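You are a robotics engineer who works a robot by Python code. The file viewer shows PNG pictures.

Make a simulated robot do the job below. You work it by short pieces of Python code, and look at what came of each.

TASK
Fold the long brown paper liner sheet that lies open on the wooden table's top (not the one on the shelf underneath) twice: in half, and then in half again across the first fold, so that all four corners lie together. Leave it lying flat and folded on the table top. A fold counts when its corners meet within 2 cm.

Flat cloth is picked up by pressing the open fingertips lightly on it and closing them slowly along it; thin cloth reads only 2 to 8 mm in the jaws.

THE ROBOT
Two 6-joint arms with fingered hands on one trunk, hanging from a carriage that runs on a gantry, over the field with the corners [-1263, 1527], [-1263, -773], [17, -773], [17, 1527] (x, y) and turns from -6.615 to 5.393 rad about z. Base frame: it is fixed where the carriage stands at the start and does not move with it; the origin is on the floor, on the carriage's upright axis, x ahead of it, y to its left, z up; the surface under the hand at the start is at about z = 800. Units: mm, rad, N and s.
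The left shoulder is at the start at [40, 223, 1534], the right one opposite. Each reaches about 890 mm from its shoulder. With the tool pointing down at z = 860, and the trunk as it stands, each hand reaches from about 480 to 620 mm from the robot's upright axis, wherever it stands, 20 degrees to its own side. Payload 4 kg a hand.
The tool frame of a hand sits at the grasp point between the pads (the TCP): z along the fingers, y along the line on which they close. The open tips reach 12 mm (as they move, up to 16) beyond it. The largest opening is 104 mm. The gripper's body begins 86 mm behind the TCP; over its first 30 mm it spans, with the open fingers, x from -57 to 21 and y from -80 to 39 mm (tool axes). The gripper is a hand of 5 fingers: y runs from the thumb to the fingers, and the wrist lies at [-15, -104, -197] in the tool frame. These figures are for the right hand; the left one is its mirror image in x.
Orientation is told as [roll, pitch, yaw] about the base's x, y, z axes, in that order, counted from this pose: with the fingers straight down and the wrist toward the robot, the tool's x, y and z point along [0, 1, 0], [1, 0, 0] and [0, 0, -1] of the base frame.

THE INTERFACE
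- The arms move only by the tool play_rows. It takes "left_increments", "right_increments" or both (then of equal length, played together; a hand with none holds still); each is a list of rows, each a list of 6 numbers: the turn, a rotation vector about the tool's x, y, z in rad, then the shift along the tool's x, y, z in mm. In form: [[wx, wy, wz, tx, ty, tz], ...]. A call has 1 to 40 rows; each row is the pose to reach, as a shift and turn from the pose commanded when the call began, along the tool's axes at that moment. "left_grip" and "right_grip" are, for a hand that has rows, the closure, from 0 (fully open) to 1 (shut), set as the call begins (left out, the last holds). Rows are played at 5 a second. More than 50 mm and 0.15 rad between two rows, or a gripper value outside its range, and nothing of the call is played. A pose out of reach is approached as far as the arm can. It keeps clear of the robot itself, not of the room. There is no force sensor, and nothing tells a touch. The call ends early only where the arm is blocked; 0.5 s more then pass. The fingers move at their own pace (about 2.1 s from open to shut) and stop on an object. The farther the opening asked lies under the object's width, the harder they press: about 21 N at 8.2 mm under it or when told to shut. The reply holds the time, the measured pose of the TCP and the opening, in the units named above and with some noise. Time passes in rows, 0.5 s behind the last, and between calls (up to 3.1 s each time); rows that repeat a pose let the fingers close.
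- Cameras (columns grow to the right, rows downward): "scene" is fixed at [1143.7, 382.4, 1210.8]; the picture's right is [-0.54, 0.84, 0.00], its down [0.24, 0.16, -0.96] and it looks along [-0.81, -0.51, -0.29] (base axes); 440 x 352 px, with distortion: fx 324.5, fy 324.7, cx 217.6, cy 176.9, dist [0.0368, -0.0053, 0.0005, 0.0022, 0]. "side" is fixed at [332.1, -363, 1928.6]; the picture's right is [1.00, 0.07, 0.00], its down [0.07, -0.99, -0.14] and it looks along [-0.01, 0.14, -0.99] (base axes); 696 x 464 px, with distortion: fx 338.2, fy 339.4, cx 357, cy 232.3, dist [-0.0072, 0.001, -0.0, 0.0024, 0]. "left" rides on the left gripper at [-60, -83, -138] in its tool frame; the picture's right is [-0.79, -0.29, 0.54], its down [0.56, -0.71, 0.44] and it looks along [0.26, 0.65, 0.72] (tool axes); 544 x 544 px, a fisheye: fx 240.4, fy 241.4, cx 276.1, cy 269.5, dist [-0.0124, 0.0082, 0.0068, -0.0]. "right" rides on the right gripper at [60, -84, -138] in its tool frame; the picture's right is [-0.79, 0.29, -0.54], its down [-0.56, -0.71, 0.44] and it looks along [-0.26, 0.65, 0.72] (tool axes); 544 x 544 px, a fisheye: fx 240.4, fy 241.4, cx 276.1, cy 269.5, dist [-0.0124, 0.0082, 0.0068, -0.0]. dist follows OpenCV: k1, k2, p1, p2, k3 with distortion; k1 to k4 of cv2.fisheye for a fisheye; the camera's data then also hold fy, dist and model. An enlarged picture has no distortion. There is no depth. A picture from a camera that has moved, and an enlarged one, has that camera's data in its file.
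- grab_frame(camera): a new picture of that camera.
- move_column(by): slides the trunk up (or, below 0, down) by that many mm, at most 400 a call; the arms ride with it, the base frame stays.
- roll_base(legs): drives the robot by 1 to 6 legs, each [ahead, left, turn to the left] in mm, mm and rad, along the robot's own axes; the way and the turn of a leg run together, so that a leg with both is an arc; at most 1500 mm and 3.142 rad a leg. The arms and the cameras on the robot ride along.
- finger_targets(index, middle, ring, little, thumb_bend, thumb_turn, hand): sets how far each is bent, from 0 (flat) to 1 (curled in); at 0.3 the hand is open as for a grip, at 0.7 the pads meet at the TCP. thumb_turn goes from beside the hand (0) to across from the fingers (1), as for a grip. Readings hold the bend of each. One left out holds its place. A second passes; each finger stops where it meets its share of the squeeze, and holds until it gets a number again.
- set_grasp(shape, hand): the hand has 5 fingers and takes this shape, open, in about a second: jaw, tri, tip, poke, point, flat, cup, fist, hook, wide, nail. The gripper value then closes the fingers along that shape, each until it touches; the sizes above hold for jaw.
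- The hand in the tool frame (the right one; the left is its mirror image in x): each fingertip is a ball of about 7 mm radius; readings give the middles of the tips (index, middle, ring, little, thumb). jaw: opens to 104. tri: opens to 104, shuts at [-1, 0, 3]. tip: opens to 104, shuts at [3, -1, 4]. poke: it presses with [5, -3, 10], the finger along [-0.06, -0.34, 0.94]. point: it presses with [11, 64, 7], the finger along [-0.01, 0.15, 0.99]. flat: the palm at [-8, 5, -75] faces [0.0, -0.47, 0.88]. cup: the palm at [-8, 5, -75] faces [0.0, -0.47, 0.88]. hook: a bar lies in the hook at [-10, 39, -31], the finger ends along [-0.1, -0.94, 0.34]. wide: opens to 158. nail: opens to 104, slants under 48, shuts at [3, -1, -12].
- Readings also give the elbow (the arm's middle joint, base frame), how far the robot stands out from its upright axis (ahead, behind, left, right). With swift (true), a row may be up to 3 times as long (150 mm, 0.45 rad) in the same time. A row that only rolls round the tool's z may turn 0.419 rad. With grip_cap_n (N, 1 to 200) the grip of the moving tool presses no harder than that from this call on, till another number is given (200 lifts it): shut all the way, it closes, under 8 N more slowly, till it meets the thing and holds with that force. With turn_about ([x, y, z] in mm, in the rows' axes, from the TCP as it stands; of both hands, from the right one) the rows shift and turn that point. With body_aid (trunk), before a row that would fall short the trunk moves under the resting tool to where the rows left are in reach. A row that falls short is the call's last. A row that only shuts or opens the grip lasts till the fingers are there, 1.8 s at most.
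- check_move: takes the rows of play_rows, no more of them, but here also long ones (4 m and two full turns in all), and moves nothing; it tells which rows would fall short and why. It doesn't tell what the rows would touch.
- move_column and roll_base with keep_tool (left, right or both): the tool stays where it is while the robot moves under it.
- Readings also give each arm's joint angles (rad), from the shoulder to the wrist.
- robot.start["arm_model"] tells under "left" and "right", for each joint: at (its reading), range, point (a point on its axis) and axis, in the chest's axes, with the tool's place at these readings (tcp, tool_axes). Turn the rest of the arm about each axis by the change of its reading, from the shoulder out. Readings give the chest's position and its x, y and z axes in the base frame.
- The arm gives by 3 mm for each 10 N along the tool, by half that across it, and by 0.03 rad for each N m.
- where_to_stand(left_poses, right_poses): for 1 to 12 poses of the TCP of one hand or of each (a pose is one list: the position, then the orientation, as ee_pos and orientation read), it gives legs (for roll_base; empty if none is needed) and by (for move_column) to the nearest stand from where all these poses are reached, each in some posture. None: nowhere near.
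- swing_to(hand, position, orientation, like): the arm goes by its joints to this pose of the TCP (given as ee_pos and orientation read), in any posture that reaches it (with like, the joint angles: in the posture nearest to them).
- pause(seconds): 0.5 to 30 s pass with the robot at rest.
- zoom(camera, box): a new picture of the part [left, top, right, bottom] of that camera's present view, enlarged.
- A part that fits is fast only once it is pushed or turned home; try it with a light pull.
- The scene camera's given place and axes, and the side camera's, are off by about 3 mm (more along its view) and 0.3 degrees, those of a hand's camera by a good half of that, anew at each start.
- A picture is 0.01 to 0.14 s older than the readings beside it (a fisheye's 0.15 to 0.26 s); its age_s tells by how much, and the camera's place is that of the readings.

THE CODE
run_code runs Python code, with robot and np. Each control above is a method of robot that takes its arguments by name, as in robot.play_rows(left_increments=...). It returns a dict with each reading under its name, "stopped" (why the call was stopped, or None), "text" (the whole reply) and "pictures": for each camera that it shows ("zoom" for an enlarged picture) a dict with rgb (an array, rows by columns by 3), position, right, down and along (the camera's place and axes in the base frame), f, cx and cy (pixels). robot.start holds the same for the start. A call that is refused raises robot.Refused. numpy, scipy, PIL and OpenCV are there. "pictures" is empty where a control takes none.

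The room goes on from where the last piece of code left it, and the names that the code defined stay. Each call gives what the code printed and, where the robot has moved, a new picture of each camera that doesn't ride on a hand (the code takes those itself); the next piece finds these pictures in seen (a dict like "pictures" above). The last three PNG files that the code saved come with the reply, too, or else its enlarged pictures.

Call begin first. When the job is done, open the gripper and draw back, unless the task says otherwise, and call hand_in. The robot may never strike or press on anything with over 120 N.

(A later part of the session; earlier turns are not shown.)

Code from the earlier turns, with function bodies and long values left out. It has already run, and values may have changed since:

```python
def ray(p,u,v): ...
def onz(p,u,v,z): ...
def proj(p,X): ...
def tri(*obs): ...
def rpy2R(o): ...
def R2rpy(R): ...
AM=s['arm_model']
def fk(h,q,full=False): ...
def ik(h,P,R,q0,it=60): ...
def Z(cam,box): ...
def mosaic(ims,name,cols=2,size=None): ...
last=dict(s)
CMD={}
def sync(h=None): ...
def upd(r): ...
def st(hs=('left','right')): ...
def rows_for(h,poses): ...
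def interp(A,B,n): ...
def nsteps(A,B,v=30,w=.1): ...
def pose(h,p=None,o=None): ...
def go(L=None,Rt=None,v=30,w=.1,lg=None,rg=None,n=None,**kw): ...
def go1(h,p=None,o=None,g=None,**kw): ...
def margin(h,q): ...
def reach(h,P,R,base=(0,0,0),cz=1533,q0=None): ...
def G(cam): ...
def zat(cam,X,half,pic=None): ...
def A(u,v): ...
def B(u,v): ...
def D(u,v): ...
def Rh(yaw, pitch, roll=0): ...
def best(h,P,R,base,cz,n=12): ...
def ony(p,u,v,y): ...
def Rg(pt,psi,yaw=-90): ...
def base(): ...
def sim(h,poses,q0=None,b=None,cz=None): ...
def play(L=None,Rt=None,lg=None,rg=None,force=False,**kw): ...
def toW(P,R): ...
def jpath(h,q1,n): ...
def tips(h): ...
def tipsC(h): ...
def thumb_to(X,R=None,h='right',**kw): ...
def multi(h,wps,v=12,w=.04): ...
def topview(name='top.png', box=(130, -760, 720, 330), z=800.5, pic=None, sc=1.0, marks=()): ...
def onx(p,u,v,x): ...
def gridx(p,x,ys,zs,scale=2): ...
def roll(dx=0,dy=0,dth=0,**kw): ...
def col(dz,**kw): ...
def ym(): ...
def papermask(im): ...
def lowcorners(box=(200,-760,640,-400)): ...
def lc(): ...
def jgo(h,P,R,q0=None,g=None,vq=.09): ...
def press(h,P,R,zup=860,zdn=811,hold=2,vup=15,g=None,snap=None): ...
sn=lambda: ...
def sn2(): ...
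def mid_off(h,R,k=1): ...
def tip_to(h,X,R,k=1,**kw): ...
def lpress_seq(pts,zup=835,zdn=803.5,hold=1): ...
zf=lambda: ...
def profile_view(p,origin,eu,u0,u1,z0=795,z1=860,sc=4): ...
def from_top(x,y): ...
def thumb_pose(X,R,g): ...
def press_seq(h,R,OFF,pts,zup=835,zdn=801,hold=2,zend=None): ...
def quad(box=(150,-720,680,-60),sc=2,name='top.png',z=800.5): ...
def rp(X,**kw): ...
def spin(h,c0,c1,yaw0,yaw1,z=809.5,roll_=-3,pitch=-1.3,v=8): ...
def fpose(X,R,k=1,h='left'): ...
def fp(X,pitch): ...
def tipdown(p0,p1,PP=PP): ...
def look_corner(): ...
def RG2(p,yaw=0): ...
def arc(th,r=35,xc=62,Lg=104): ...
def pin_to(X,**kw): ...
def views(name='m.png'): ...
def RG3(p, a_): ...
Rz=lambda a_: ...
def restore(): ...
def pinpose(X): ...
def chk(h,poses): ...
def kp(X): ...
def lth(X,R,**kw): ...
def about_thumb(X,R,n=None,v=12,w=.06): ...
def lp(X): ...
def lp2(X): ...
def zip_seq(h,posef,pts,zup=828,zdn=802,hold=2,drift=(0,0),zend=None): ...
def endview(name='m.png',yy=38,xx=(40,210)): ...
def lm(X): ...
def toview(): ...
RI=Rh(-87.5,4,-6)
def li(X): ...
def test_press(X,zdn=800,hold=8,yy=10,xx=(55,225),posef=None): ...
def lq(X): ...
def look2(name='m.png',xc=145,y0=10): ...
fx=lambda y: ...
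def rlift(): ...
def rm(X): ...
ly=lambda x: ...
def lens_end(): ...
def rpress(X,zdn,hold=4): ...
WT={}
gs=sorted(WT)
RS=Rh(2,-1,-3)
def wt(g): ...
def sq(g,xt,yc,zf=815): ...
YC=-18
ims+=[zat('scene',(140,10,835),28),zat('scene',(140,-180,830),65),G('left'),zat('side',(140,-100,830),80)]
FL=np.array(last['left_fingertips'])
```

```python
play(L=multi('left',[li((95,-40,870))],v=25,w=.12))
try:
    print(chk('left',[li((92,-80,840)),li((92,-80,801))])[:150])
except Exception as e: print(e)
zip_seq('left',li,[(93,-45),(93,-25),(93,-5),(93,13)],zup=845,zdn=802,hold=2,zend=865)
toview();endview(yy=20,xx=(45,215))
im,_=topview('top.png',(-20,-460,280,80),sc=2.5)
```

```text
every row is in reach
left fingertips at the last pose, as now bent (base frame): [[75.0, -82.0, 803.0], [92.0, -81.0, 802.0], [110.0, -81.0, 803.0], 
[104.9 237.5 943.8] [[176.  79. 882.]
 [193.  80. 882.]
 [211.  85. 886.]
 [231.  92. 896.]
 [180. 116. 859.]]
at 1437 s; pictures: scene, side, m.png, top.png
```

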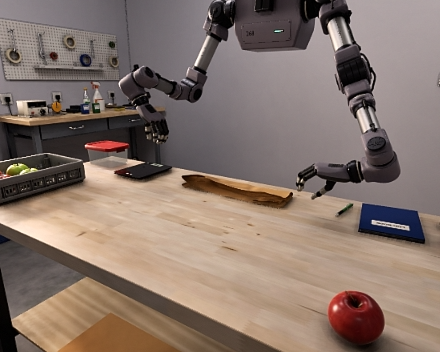

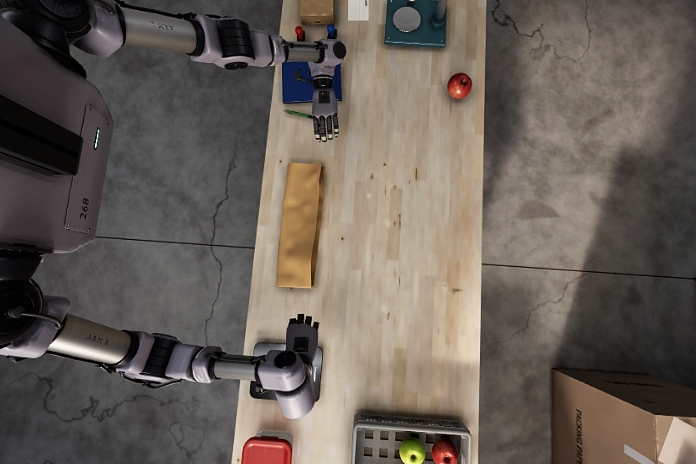

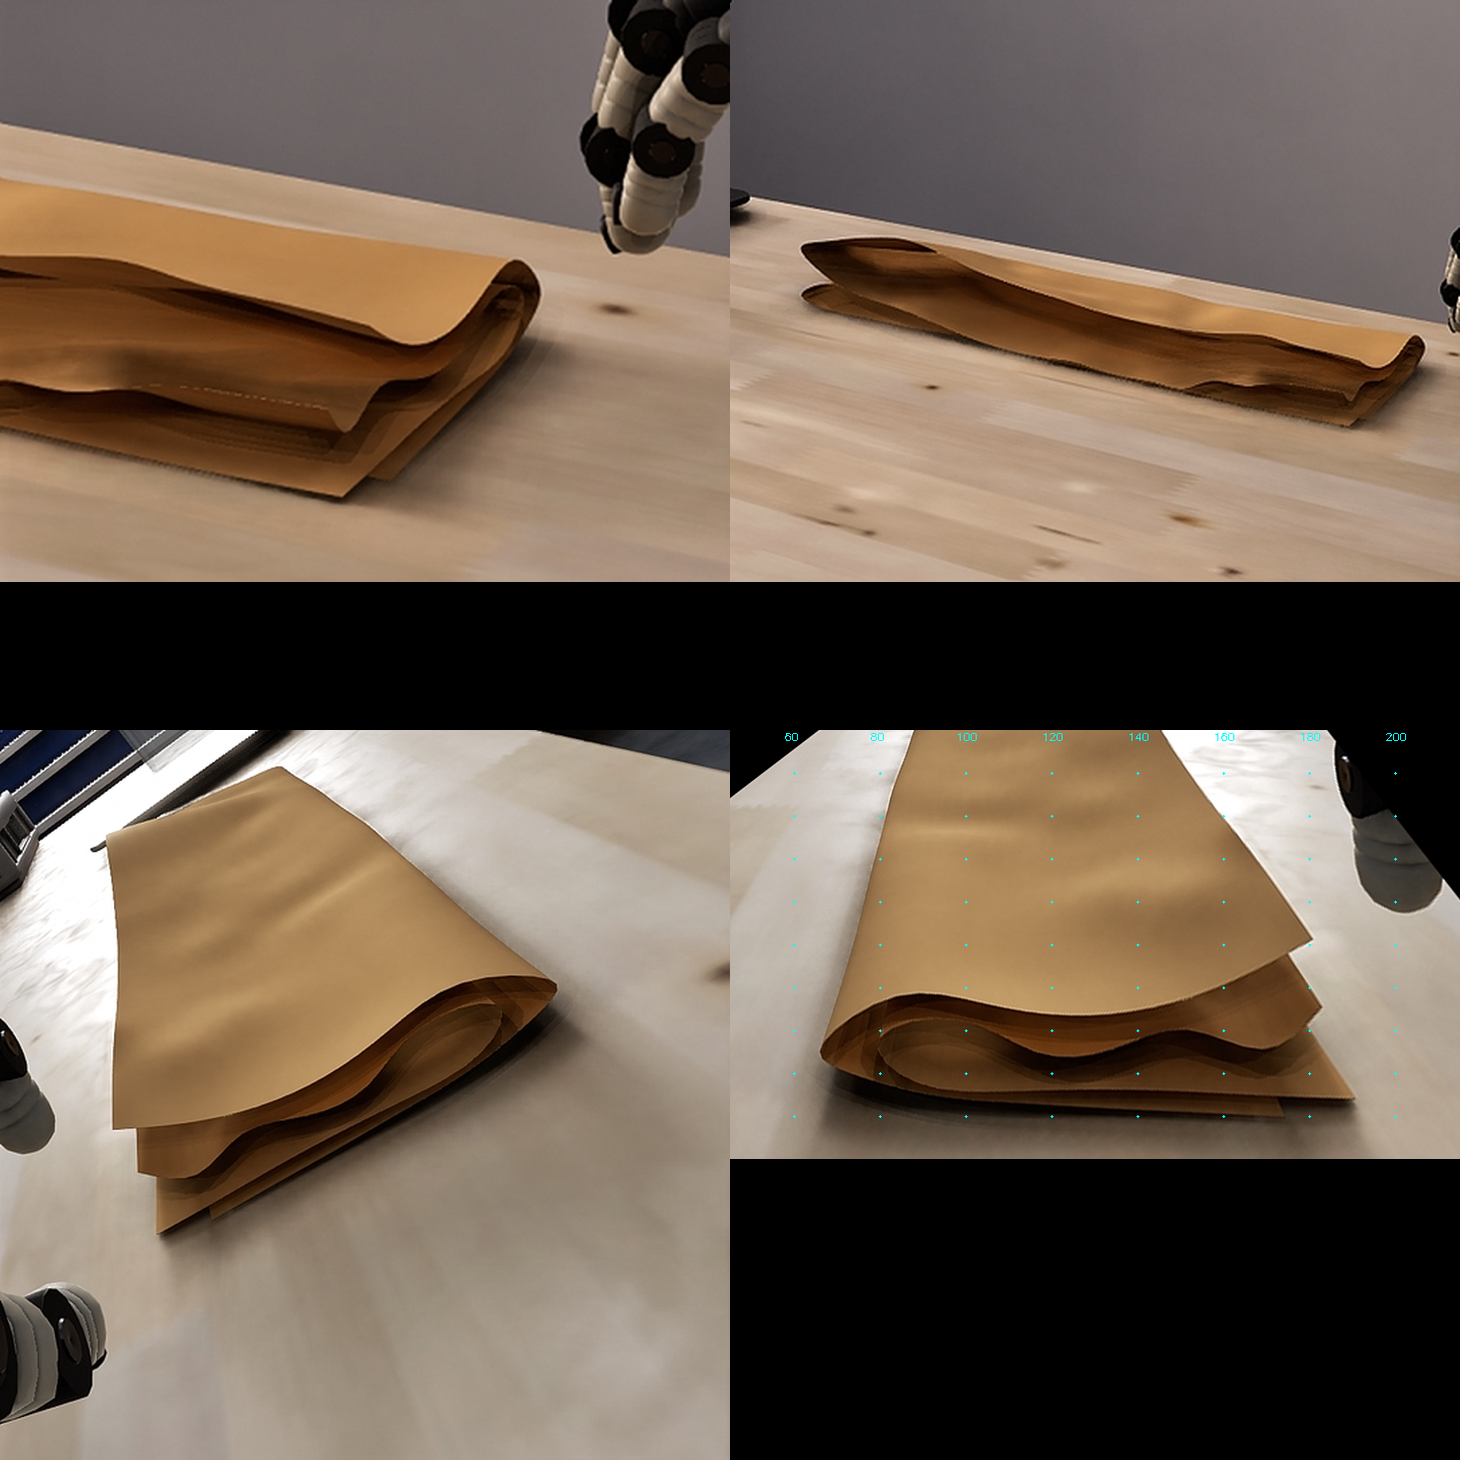

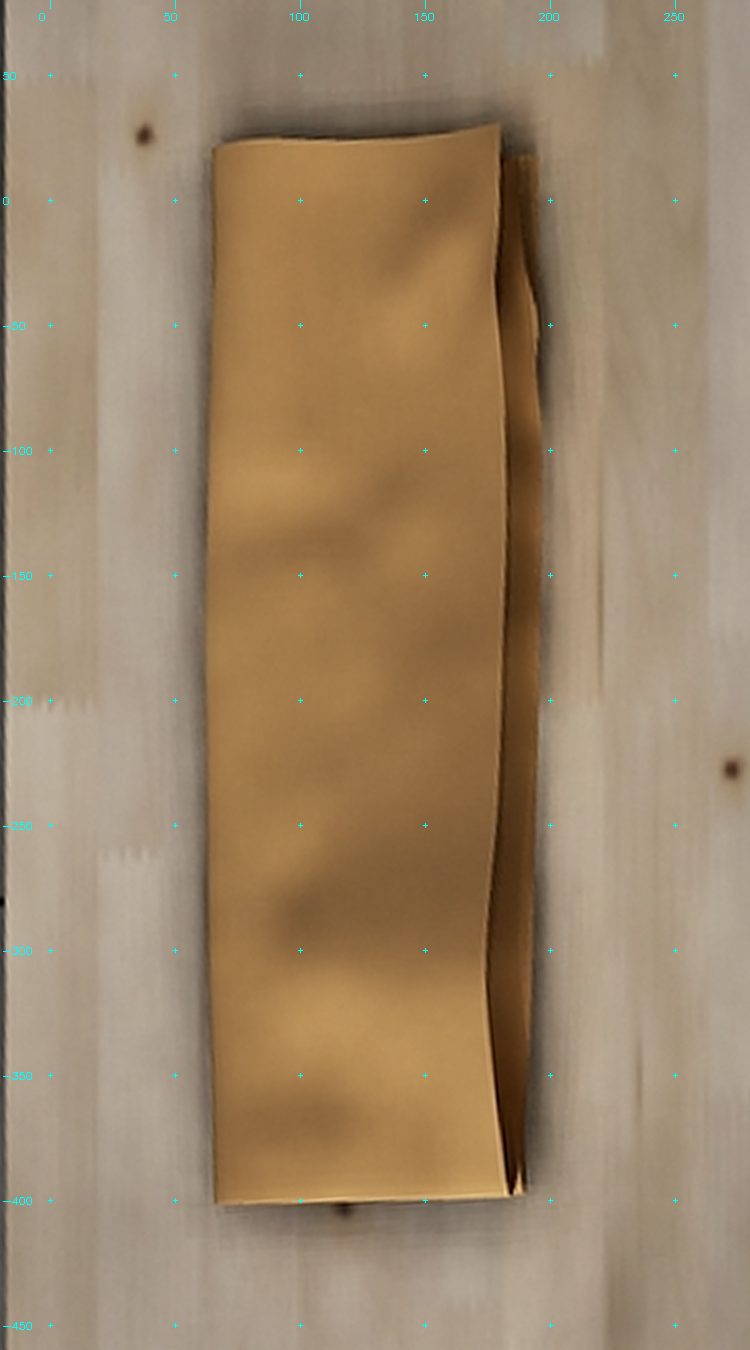

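```python
play(L=multi('left',[li((150,-60,875))],v=25,w=.12))
zip_seq('left',li,[(158,-65),(158,-40),(158,-15),(156,8)],zup=850,zdn=803,hold=2,zend=865)
toview();endview('m1.png',yy=16,xx=(45,215))
```

```text
[104.1 238.1 943. ] [[175.  78. 881.]
 [191.  80. 882.]
 [209.  84. 885.]
 [229.  92. 895.]
 [178. 117. 858.]]
at 1457 s; pictures: scene, side, m1.png
```

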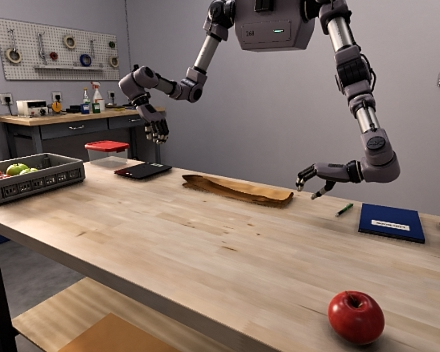

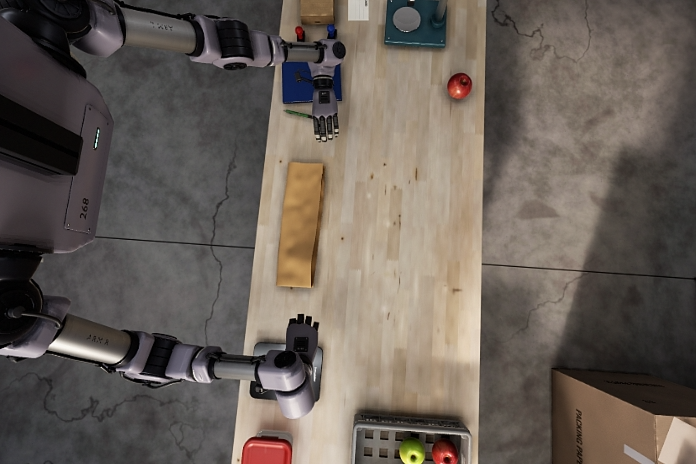

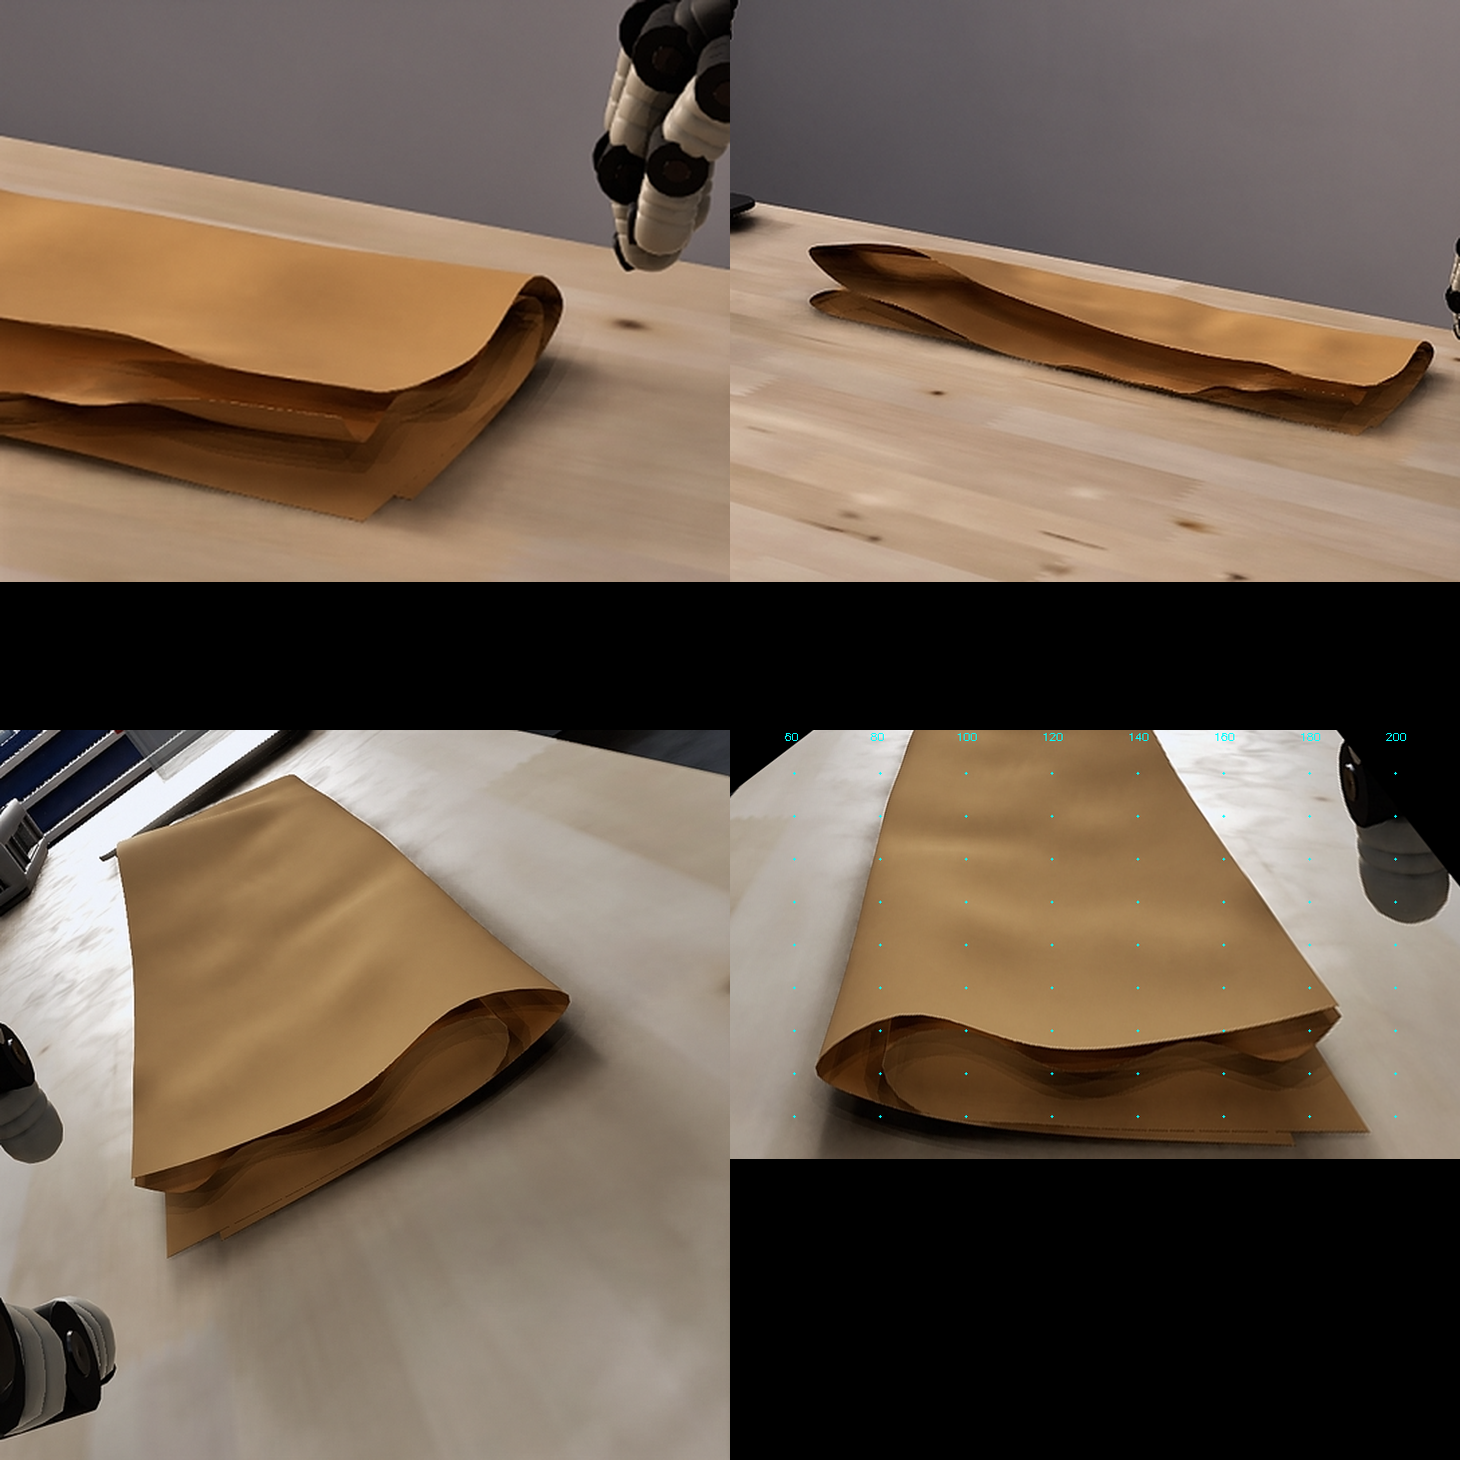

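```python
print(quad((-10,-460,280,80)).round())
c=G('right');mosaic([c,zat('scene',(742,0,790),40),zat('side',(-18,-200,790),40)],'m.png',2,size=700);st()
```

```text
[[  66.   24.]
 [ 186.   30.]
 [ 182. -394.]
 [  66. -398.]]
left [179.6  98.9 872.9] [-0.003 -0.578 -1.465] w 30.1 err [-0.4 -1.1  0.9] q [0.501, 0.435, 0.0, 0.438, 1.527, -1.684, -2.206]
right [ 177.5 -530.   977.6] [0.088 0.123 1.653] w 52.7 err [0.  0.1 0.1] q [0.131, 0.38, 0.0, 1.728, 0.944, -1.887, -1.384]
at 1457 s; pictures: top.png, m.png
```

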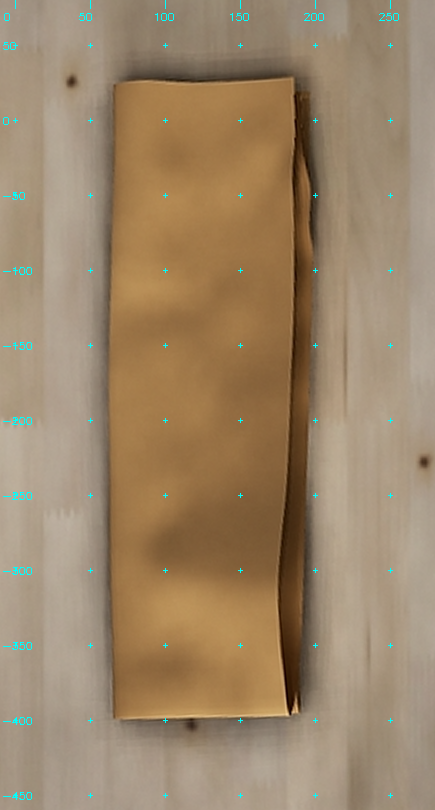

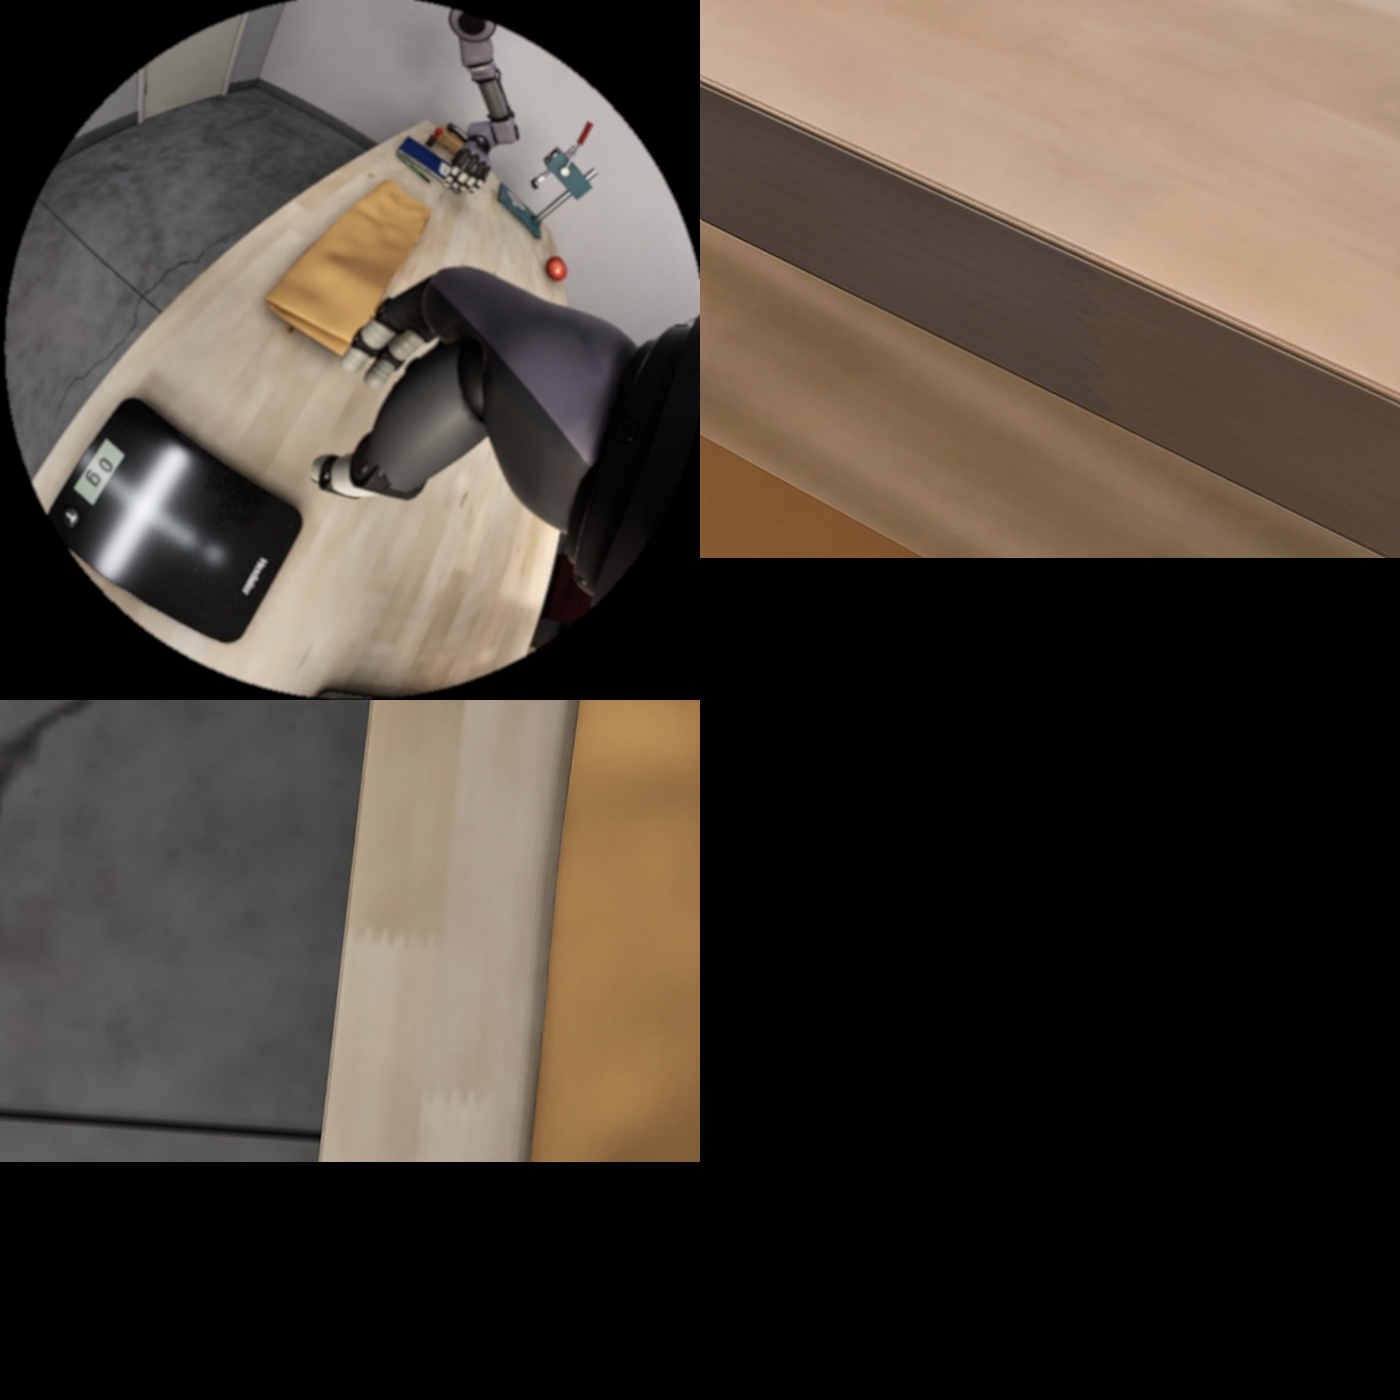

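```python
go1('left',(150,40,930),Rh(-88,-10,0),v=25,w=.12,g=0)
go1('right',CMD['right'][0]+[0,0,30],CMD['right'][1])
roll(-30,-190);print(base());st()
print(chk('left',[((128,-186,860),Rh(-90,-1.3,-3)),((128,-186,811),Rh(-90,-1.3,-3)),((170,-186,811),Rh(-60,-1.3,-3)),((200,-186,811),Rh(-30,-1.3,-3)),((215,-186,811),Rh(0,-1.3,-3)),((215,-186,870),Rh(0,-1.3,-3))])[:200])
```

```text
((-242.0, -406.0, 0.012), 1470.5)
left [ 123.6 -153.   929.2] [-0.004 -0.176 -1.528] w 103.8 err [0. 0. 0.] q [-0.016, 0.367, 0.0, 1.695, 1.189, -1.59, -1.447]
right [ 152.1 -718.1 1006.3] [0.089 0.125 1.658] w 52.7 err [0. 0. 0.] q [0.14, 0.415, 0.0, 1.808, 1.005, -1.934, -1.304]
every row is in reach
left fingertips at the last pose, as now bent (base frame): [[273.0, -197.0, 870.0], [274.0, -176.0, 868.0], [274.0, -154.0, 871.0], [268.0, -131.0, 886.0], [155.0, -185.0, 868.0
at 1461 s; pictures: scene, side
```

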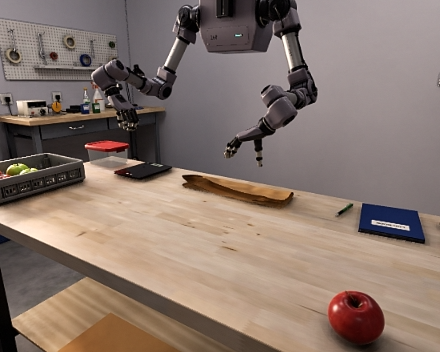

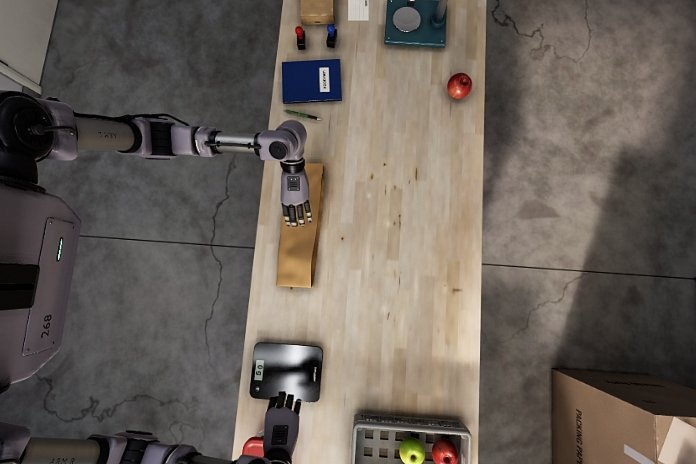

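```python
spin('left',(132,-186),(215,-186),-90,0,z=811,roll_=-3,pitch=-0.7)
go1('left',(150,20,960),Rh(0,0,-3),v=30)
print(quad((-80,-330,500,-40),name='top.png').round())
mosaic([zat('scene',(210,-186,820),60),G('left')],'m.png',2,size=700)
```

```text
[809.9 808.4 810.8 826.3 809. ]
[811.6 810.1 812.4 829.2 810.5]
[[  12.  -99.]
 [ 436. -132.]
 [ 428. -260.]
 [   6. -223.]]
at 1476 s; pictures: scene, side, top.png, m.png
```

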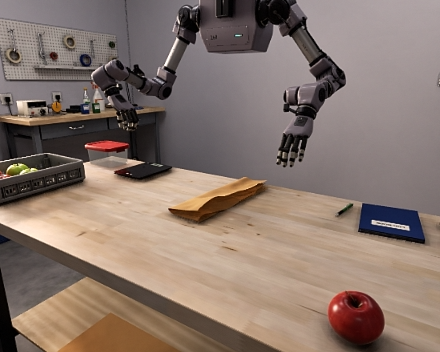

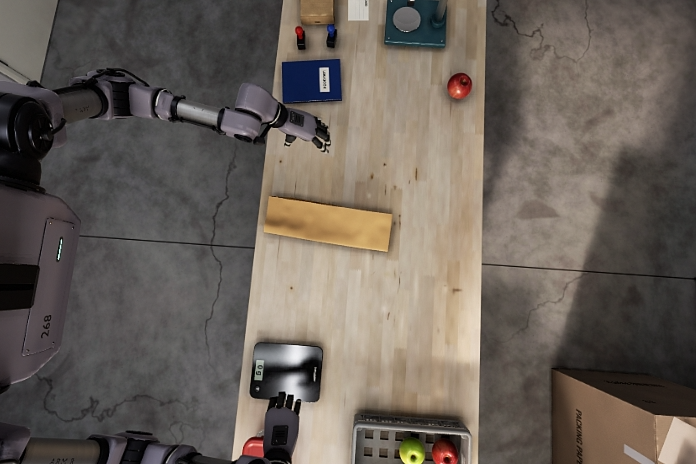

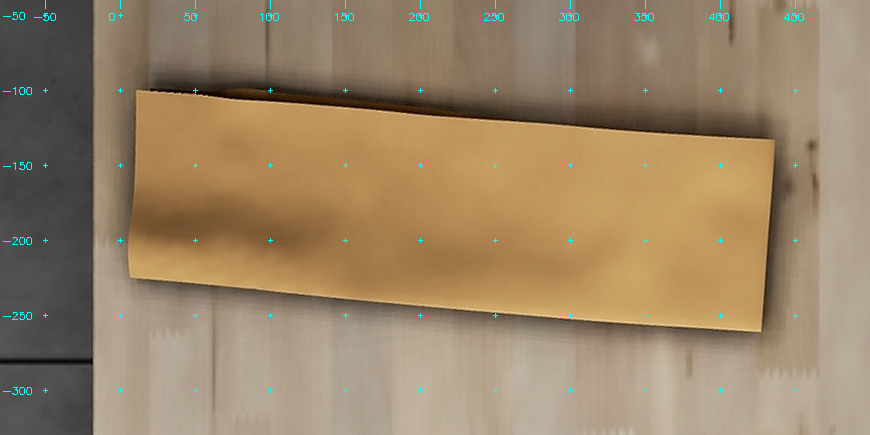

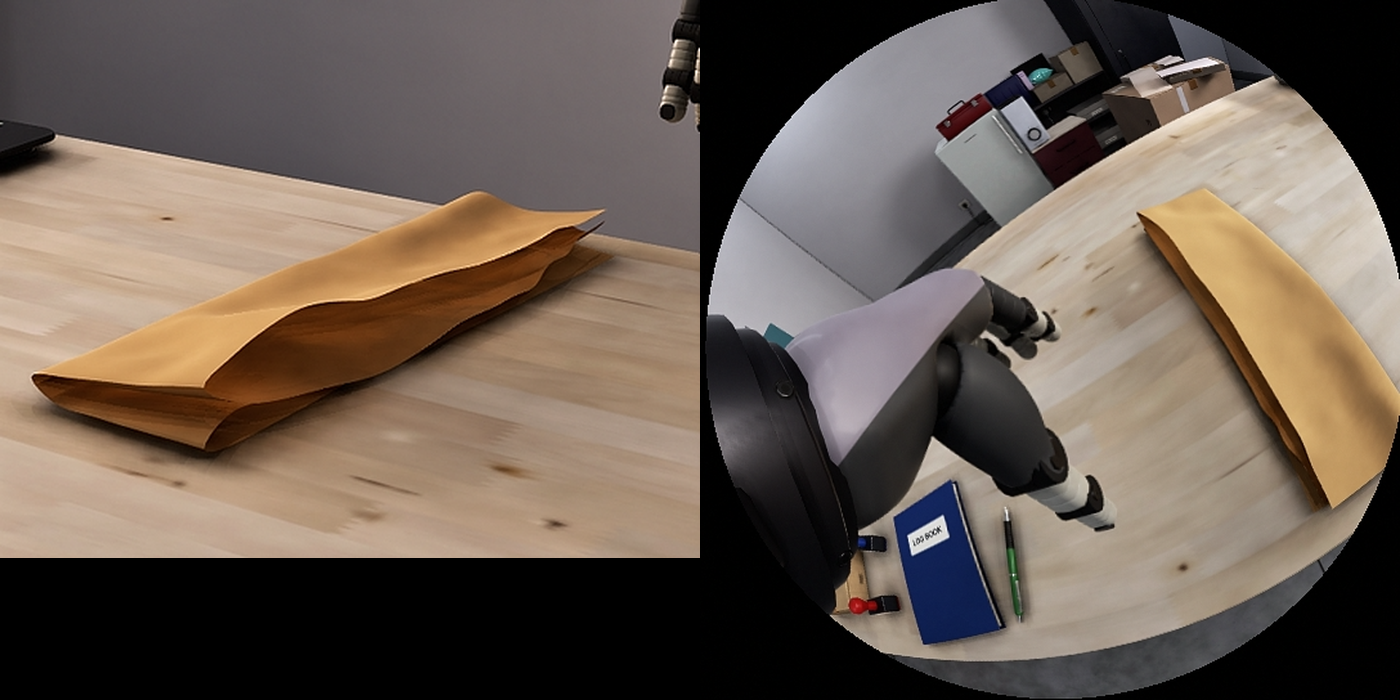

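```python
spin('left',(200,-180),(140,-180),-4.7,0.3,z=810.5,roll_=-3,pitch=-0.7,v=6)
go1('left',(130,20,960),Rh(0,0,-3),v=30)
print(quad((-80,-330,500,-40),name='top.png').round())
im,_=topview('t2.png',(-90,-290,90,-70),sc=4)
c=G('left');mosaic([zat('scene',(0,-180,820),30),zat('left',(-20,-180,810),70,c)],'m.png',2,size=700)
```

```text
[810.4 809.  811.5 828.4 808.9]
[811.4 808.  812.3 829.1 809.5]
[[ -53. -116.]
 [ 372. -113.]
 [ 374. -240.]
 [ -47. -239.]]
at 1488 s; pictures: scene, side, top.png, t2.png, m.png
```

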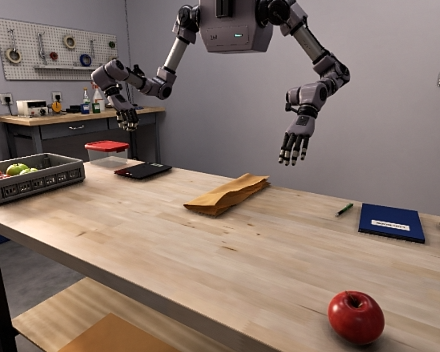

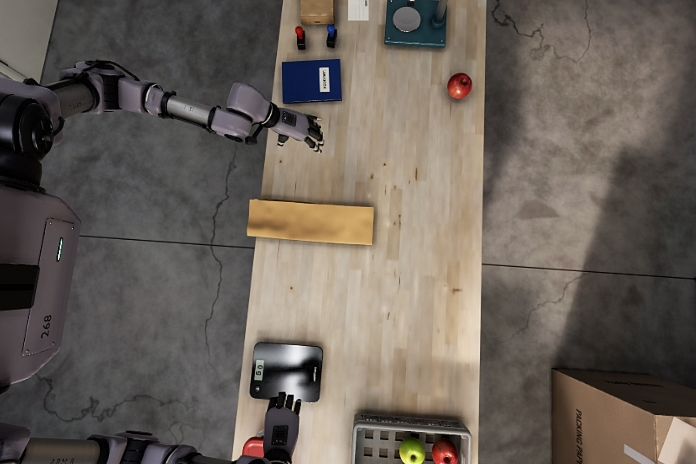

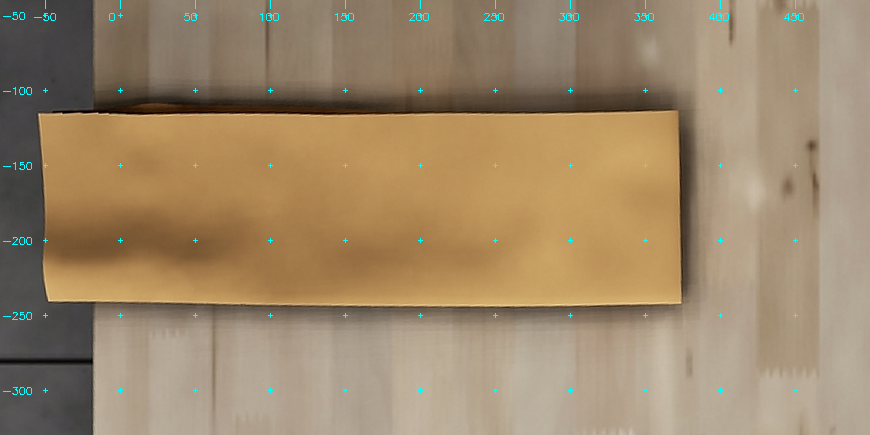

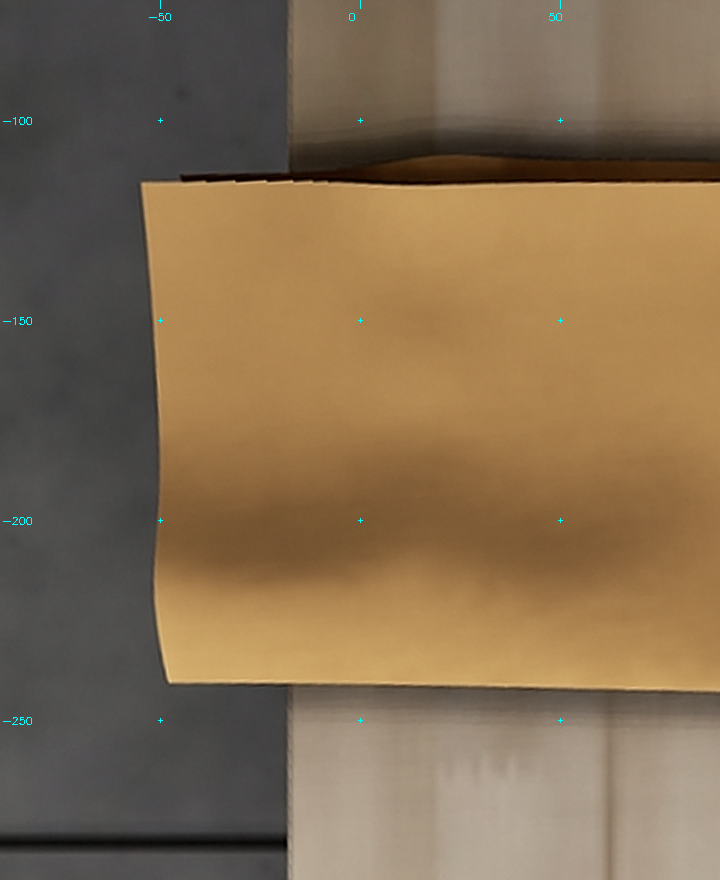

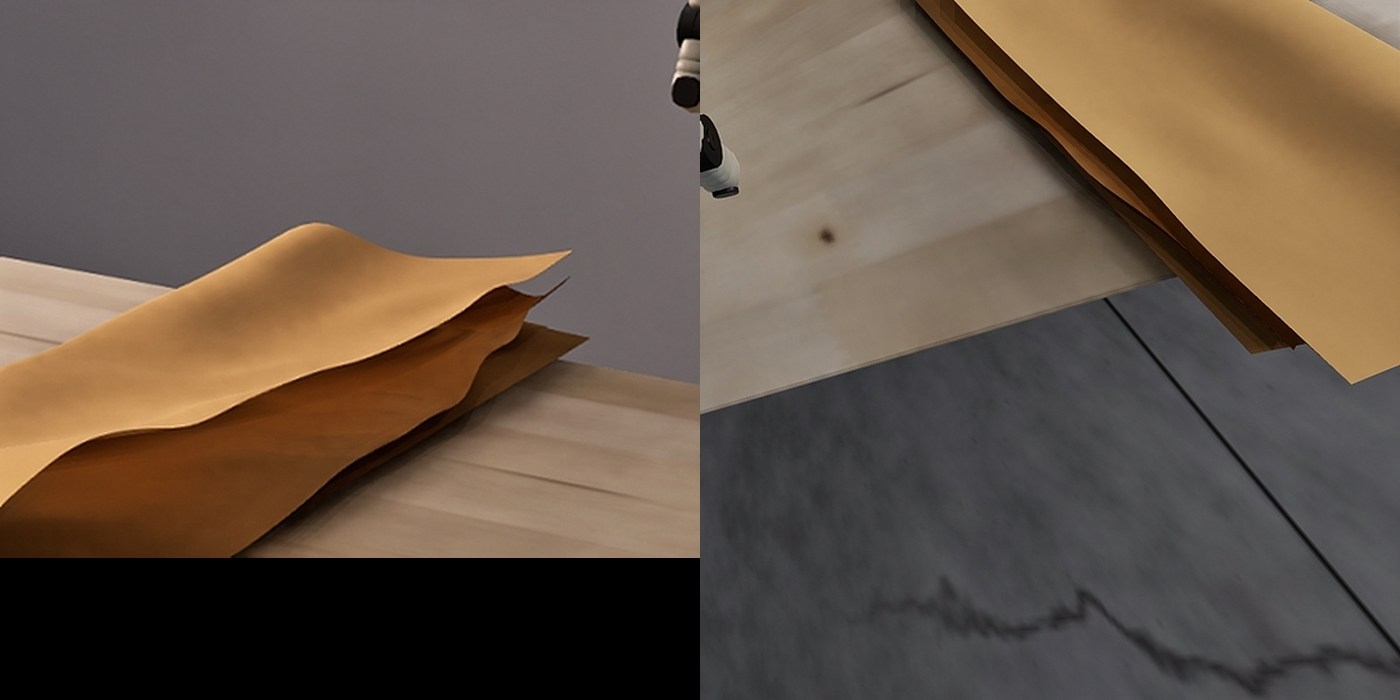

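```python
RD=Rh(0,-40,-3)
for bx,cz in ((-500,1470),(-500,1400),(-560,1400),(-450,1420)):
    print(bx,cz,[ (np.round(q,2),round(e,3)) for q,e in [reach('left',(-22,y,z),RD,(bx,-430,0),cz,np.array([0,0,0,1.3,0,-1,0])) for y,z in((-215,800),(-135,870))]])
print(AM['left']['range'])
```

```text
-500 1470 [(array([ 0.02, -0.08,  0.  ,  0.76, -0.04,  0.57, -0.01]), np.float64(0.0)), (array([-0.15,  0.07,  0.  ,  1.18, -0.15,  0.32,  0.25]), np.float64(0.0))]
-500 1400 [(array([-0.17, -0.1 ,  0.  ,  1.23, -0.13,  0.28,  0.06]), np.float64(0.0)), (array([-0.27,  0.12,  0.  ,  1.68,  0.59, -0.06, -0.44]), np.float64(0.0))]
-560 1400 [(array([ 0.01, -0.09,  0.  ,  1.07, -0.08,  0.27,  0.03]), np.float64(0.0)), (array([-0.1 ,  0.11,  0.  ,  1.53,  0.62, -0.1 , -0.48]), np.float64(0.001))]
-450 1420 [(array([-0.26, -0.1 ,  0.  ,  1.23, -0.12,  0.37,  0.05]), np.float64(0.0)), (array([-0.4 ,  0.18,  0.  ,  1.75,  1.04, -0.01, -0.83]), np.float64(0.001))]
[[-1.15192, 2.96706], [-0.40143, 2.56563], [0.0, 0.0], [0.03491, 2.51327], [-2.86234, 2.86234], [-2.00713, 2.00713], [-3.00197, 3.00197]]
at 1488 s; pictures: none, as the robot has not moved
```

```python
b_,cz=base();roll(-500-b_[0],-450-b_[1]);print(base());st()
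jgo('left',(-30,-150,930),RD,q0=np.array([-.15,.07,0,1.18,-.15,.32,.25]),g=.875)
upd(robot.pause(seconds=1))
FD=np.array(last['left_fingertips']);print(FD)
for ro in (-3,-5,-7):
    R=Rh(0,-40,ro);print(ro,((FD-FD[1])@R.T).round(1).tolist())
st()
c=G('left');mosaic([c,zat('scene',(0,-180,850),50)],'m.png',2,size=700)
```

```text
((-498.6, -451.8, 0.016), 1469.9)
left [-125.6  -26.4  960.5] [-0.056  0.    -0.001] w 103.5 err [0. 0. 0.] q [-0.41, 0.677, 0.0, 1.929, 0.504, -0.808, 0.281]
right [-105.3 -766.1 1007. ] [0.09  0.126 1.656] w 52.7 err [0. 0. 0.] q [0.14, 0.415, 0.0, 1.808, 1.005, -1.934, -1.304]
min z 930.0
[[ -7.   13.9   4.5]
 [  9.9  12.6   3.3]
 [ 27.1  14.2   0.3]
 [ 45.8  14.5 -11.4]
 [ -0.6 -14.    2.8]]
-3 [[1.2, -16.9, 0.6], [0.0, 0.0, 0.0], [-0.1, 17.3, 2.6], [-6.8, 36.6, 11.0], [-21.1, -10.5, -16.3]]
-5 [[0.8, -16.9, 1.0], [0.0, 0.0, 0.0], [0.3, 17.4, 2.2], [-5.9, 37.0, 10.0], [-21.3, -10.4, -16.0]]
-7 [[0.4, -16.9, 1.5], [0.0, 0.0, 0.0], [0.7, 17.4, 1.7], [-5.1, 37.4, 9.0], [-21.5, -10.4, -15.7]]
left [ -31.9 -149.9  926.4] [-0.048 -0.695 -0.002] w 12.5 err [-1.9  0.1 -3.6] q [-0.258, 0.106, 0.0, 1.45, -0.312, 0.162, 0.442]
right [-105.6 -766.1 1007.1] [0.09  0.124 1.656] w 52.7 err [-0.3  0.   0.1] q [0.141, 0.419, 0.0, 1.817, 1.012, -1.937, -1.295]
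at 1494 s; pictures: scene, side, m.png
```

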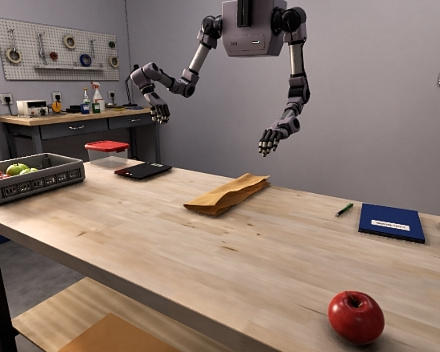

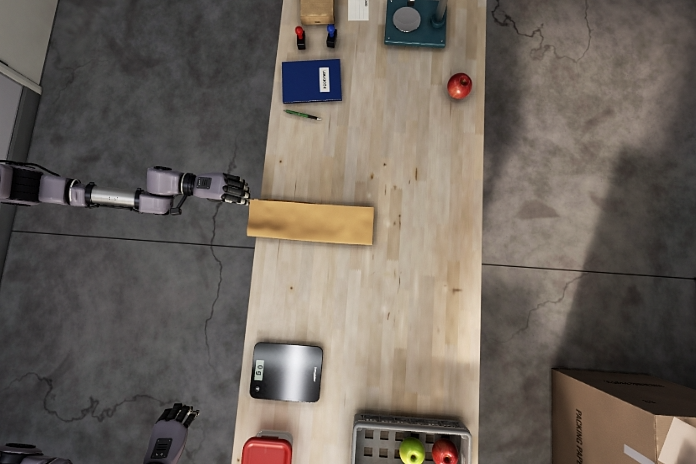

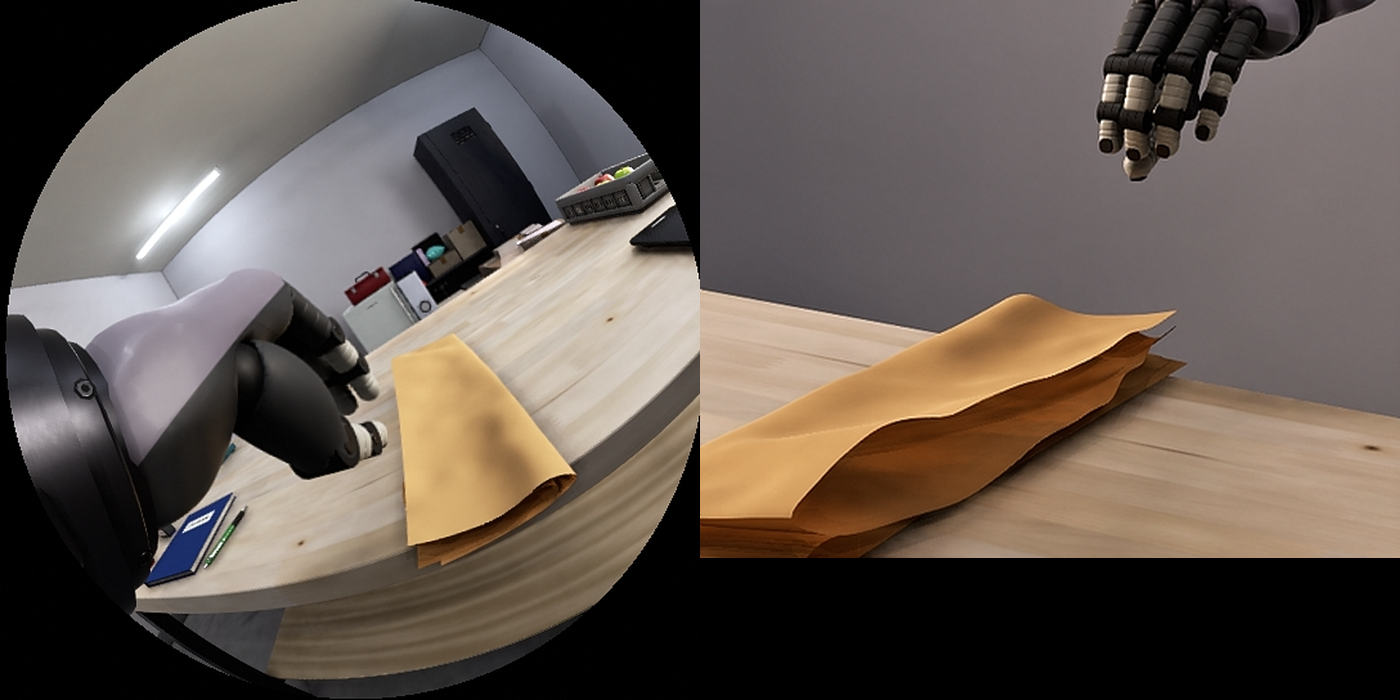

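```python
def dp(xf,yf,zf,pt,ro=-5,F=None):
    R=Rh(0,pt,ro);return (np.array([xf,yf,zf])-R@(FD if F is None else F)[1],R)
for bx,by,cz in ((-420,-450,1530),(-400,-470,1540),(-450,-450,1510)):
    print(bx,by,cz)
    for yf in (-210,-140):
        q=np.array([0,0,0,.8,0,.5,0]);o=[]
        for pt,zf in ((-45,806),(-30,806),(-15,806),(-5,806),(-5,850)):
            q,e=reach('left',*dp(-10,yf,zf,pt),(bx,by,0),cz,q);o.append((np.round(q[[1,3,4,5]],2).tolist(),round(float(e),3)))
        print(yf,o)
```

```text
-420 -450 1530
-210 [([-0.03, 0.07, -0.06, 1.18], 0.1), ([-0.1, 0.03, 1.87, 0.81], 5.19), ([-0.4, 0.03, 1.15, 1.23], 5.568), ([-0.4, 0.03, 1.82, 1.92], 4.621), ([-0.39, 0.03, 2.41, 1.73], 4.189)]
-140 [([0.07, 0.05, -0.09, 1.2], 0.122), ([0.28, 0.73, 2.83, -0.55], 0.0), ([0.13, 1.18, 0.89, -0.17], 0.0), ([0.1, 1.17, 0.41, -0.35], 0.0), ([0.11, 1.39, 0.3, -0.47], 0.001)]
-400 -470 1540
-210 [([-0.0, 0.08, -0.07, 1.21], 0.123), ([0.22, 0.67, -2.86, -0.61], 0.565), ([0.17, 1.11, -2.79, -0.02], 0.59), ([0.19, 0.88, -1.61, 0.18], 1.489), ([0.25, 1.22, -2.4, 0.31], 0.598)]
-140 [([0.09, 0.05, -0.1, 1.23], 0.152), ([0.3, 0.6, 2.85, -0.65], 0.0), ([0.2, 1.16, 1.19, -0.17], 0.0), ([0.15, 1.16, 0.54, -0.32], 0.0), ([0.16, 1.38, 0.39, -0.43], 0.0)]
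-450 -450 1510
-210 [([-0.03, 0.09, -0.06, 1.12], 0.06), ([0.2, 1.4, -2.86, 0.02], 0.632), ([0.17, 1.07, -2.56, 0.05], 0.365), ([0.18, 1.02, -2.4, 0.29], 0.684), ([0.22, 1.29, -2.64, 0.45], 0.375)]
-140 [([0.07, 0.04, -0.1, 1.16], 0.083), ([0.32, 0.79, -2.86, -0.49], 0.713), ([0.33, 1.12, -2.86, 0.09], 0.479), ([0.29, 0.89, -1.88, 0.28], 1.136), ([0.35, 1.18, -2.31, 0.4], 0.603)]
at 1494 s; pictures: none, as the robot has not moved
```

```python
RD=Rh(0,-40,-5)
play(L=multi('left',[dp(-10.5,-209,880,-40)],v=12,w=.03))
play(L=multi('left',[dp(-10.5,-209,827,-40)],v=7));upd(robot.pause(seconds=.5))
print(tips('left').round(1));st(('left',))
def lipview(n=60):
    c=G('left');return [zat('left',(-25,CMD['left'][0][1]+10,803),110,c),zat('scene',(-20,-175,810),22)]
v1=lipview()
play(L=multi('left',[dp(-10.5,-209,817,-40)],v=3));print(tips('left').round(1))
mosaic(v1+lipview(),'m.png',2,size=730)
```

```text
[[ -11.2 -227.   827.4]
 [ -12.1 -210.1  826.3]
 [ -11.9 -192.7  828.4]
 [ -18.2 -173.   836.3]
 [ -33.4 -220.6  810.3]]
left [ -24.4 -219.7  821.4] [-0.09  -0.697  0.006] w 12.5 err [-1.6 -1.1 -0.7] q [-0.052, -0.044, 0.0, 0.92, -0.15, 0.478, 0.143]
[[ -11.7 -225.   818.9]
 [ -11.6 -207.9  818.7]
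 [ -12.5 -190.6  820. ]
 [ -18.9 -171.   827.8]
 [ -31.  -218.9  803.9]]
at 1500 s; pictures: scene, side, m.png
```

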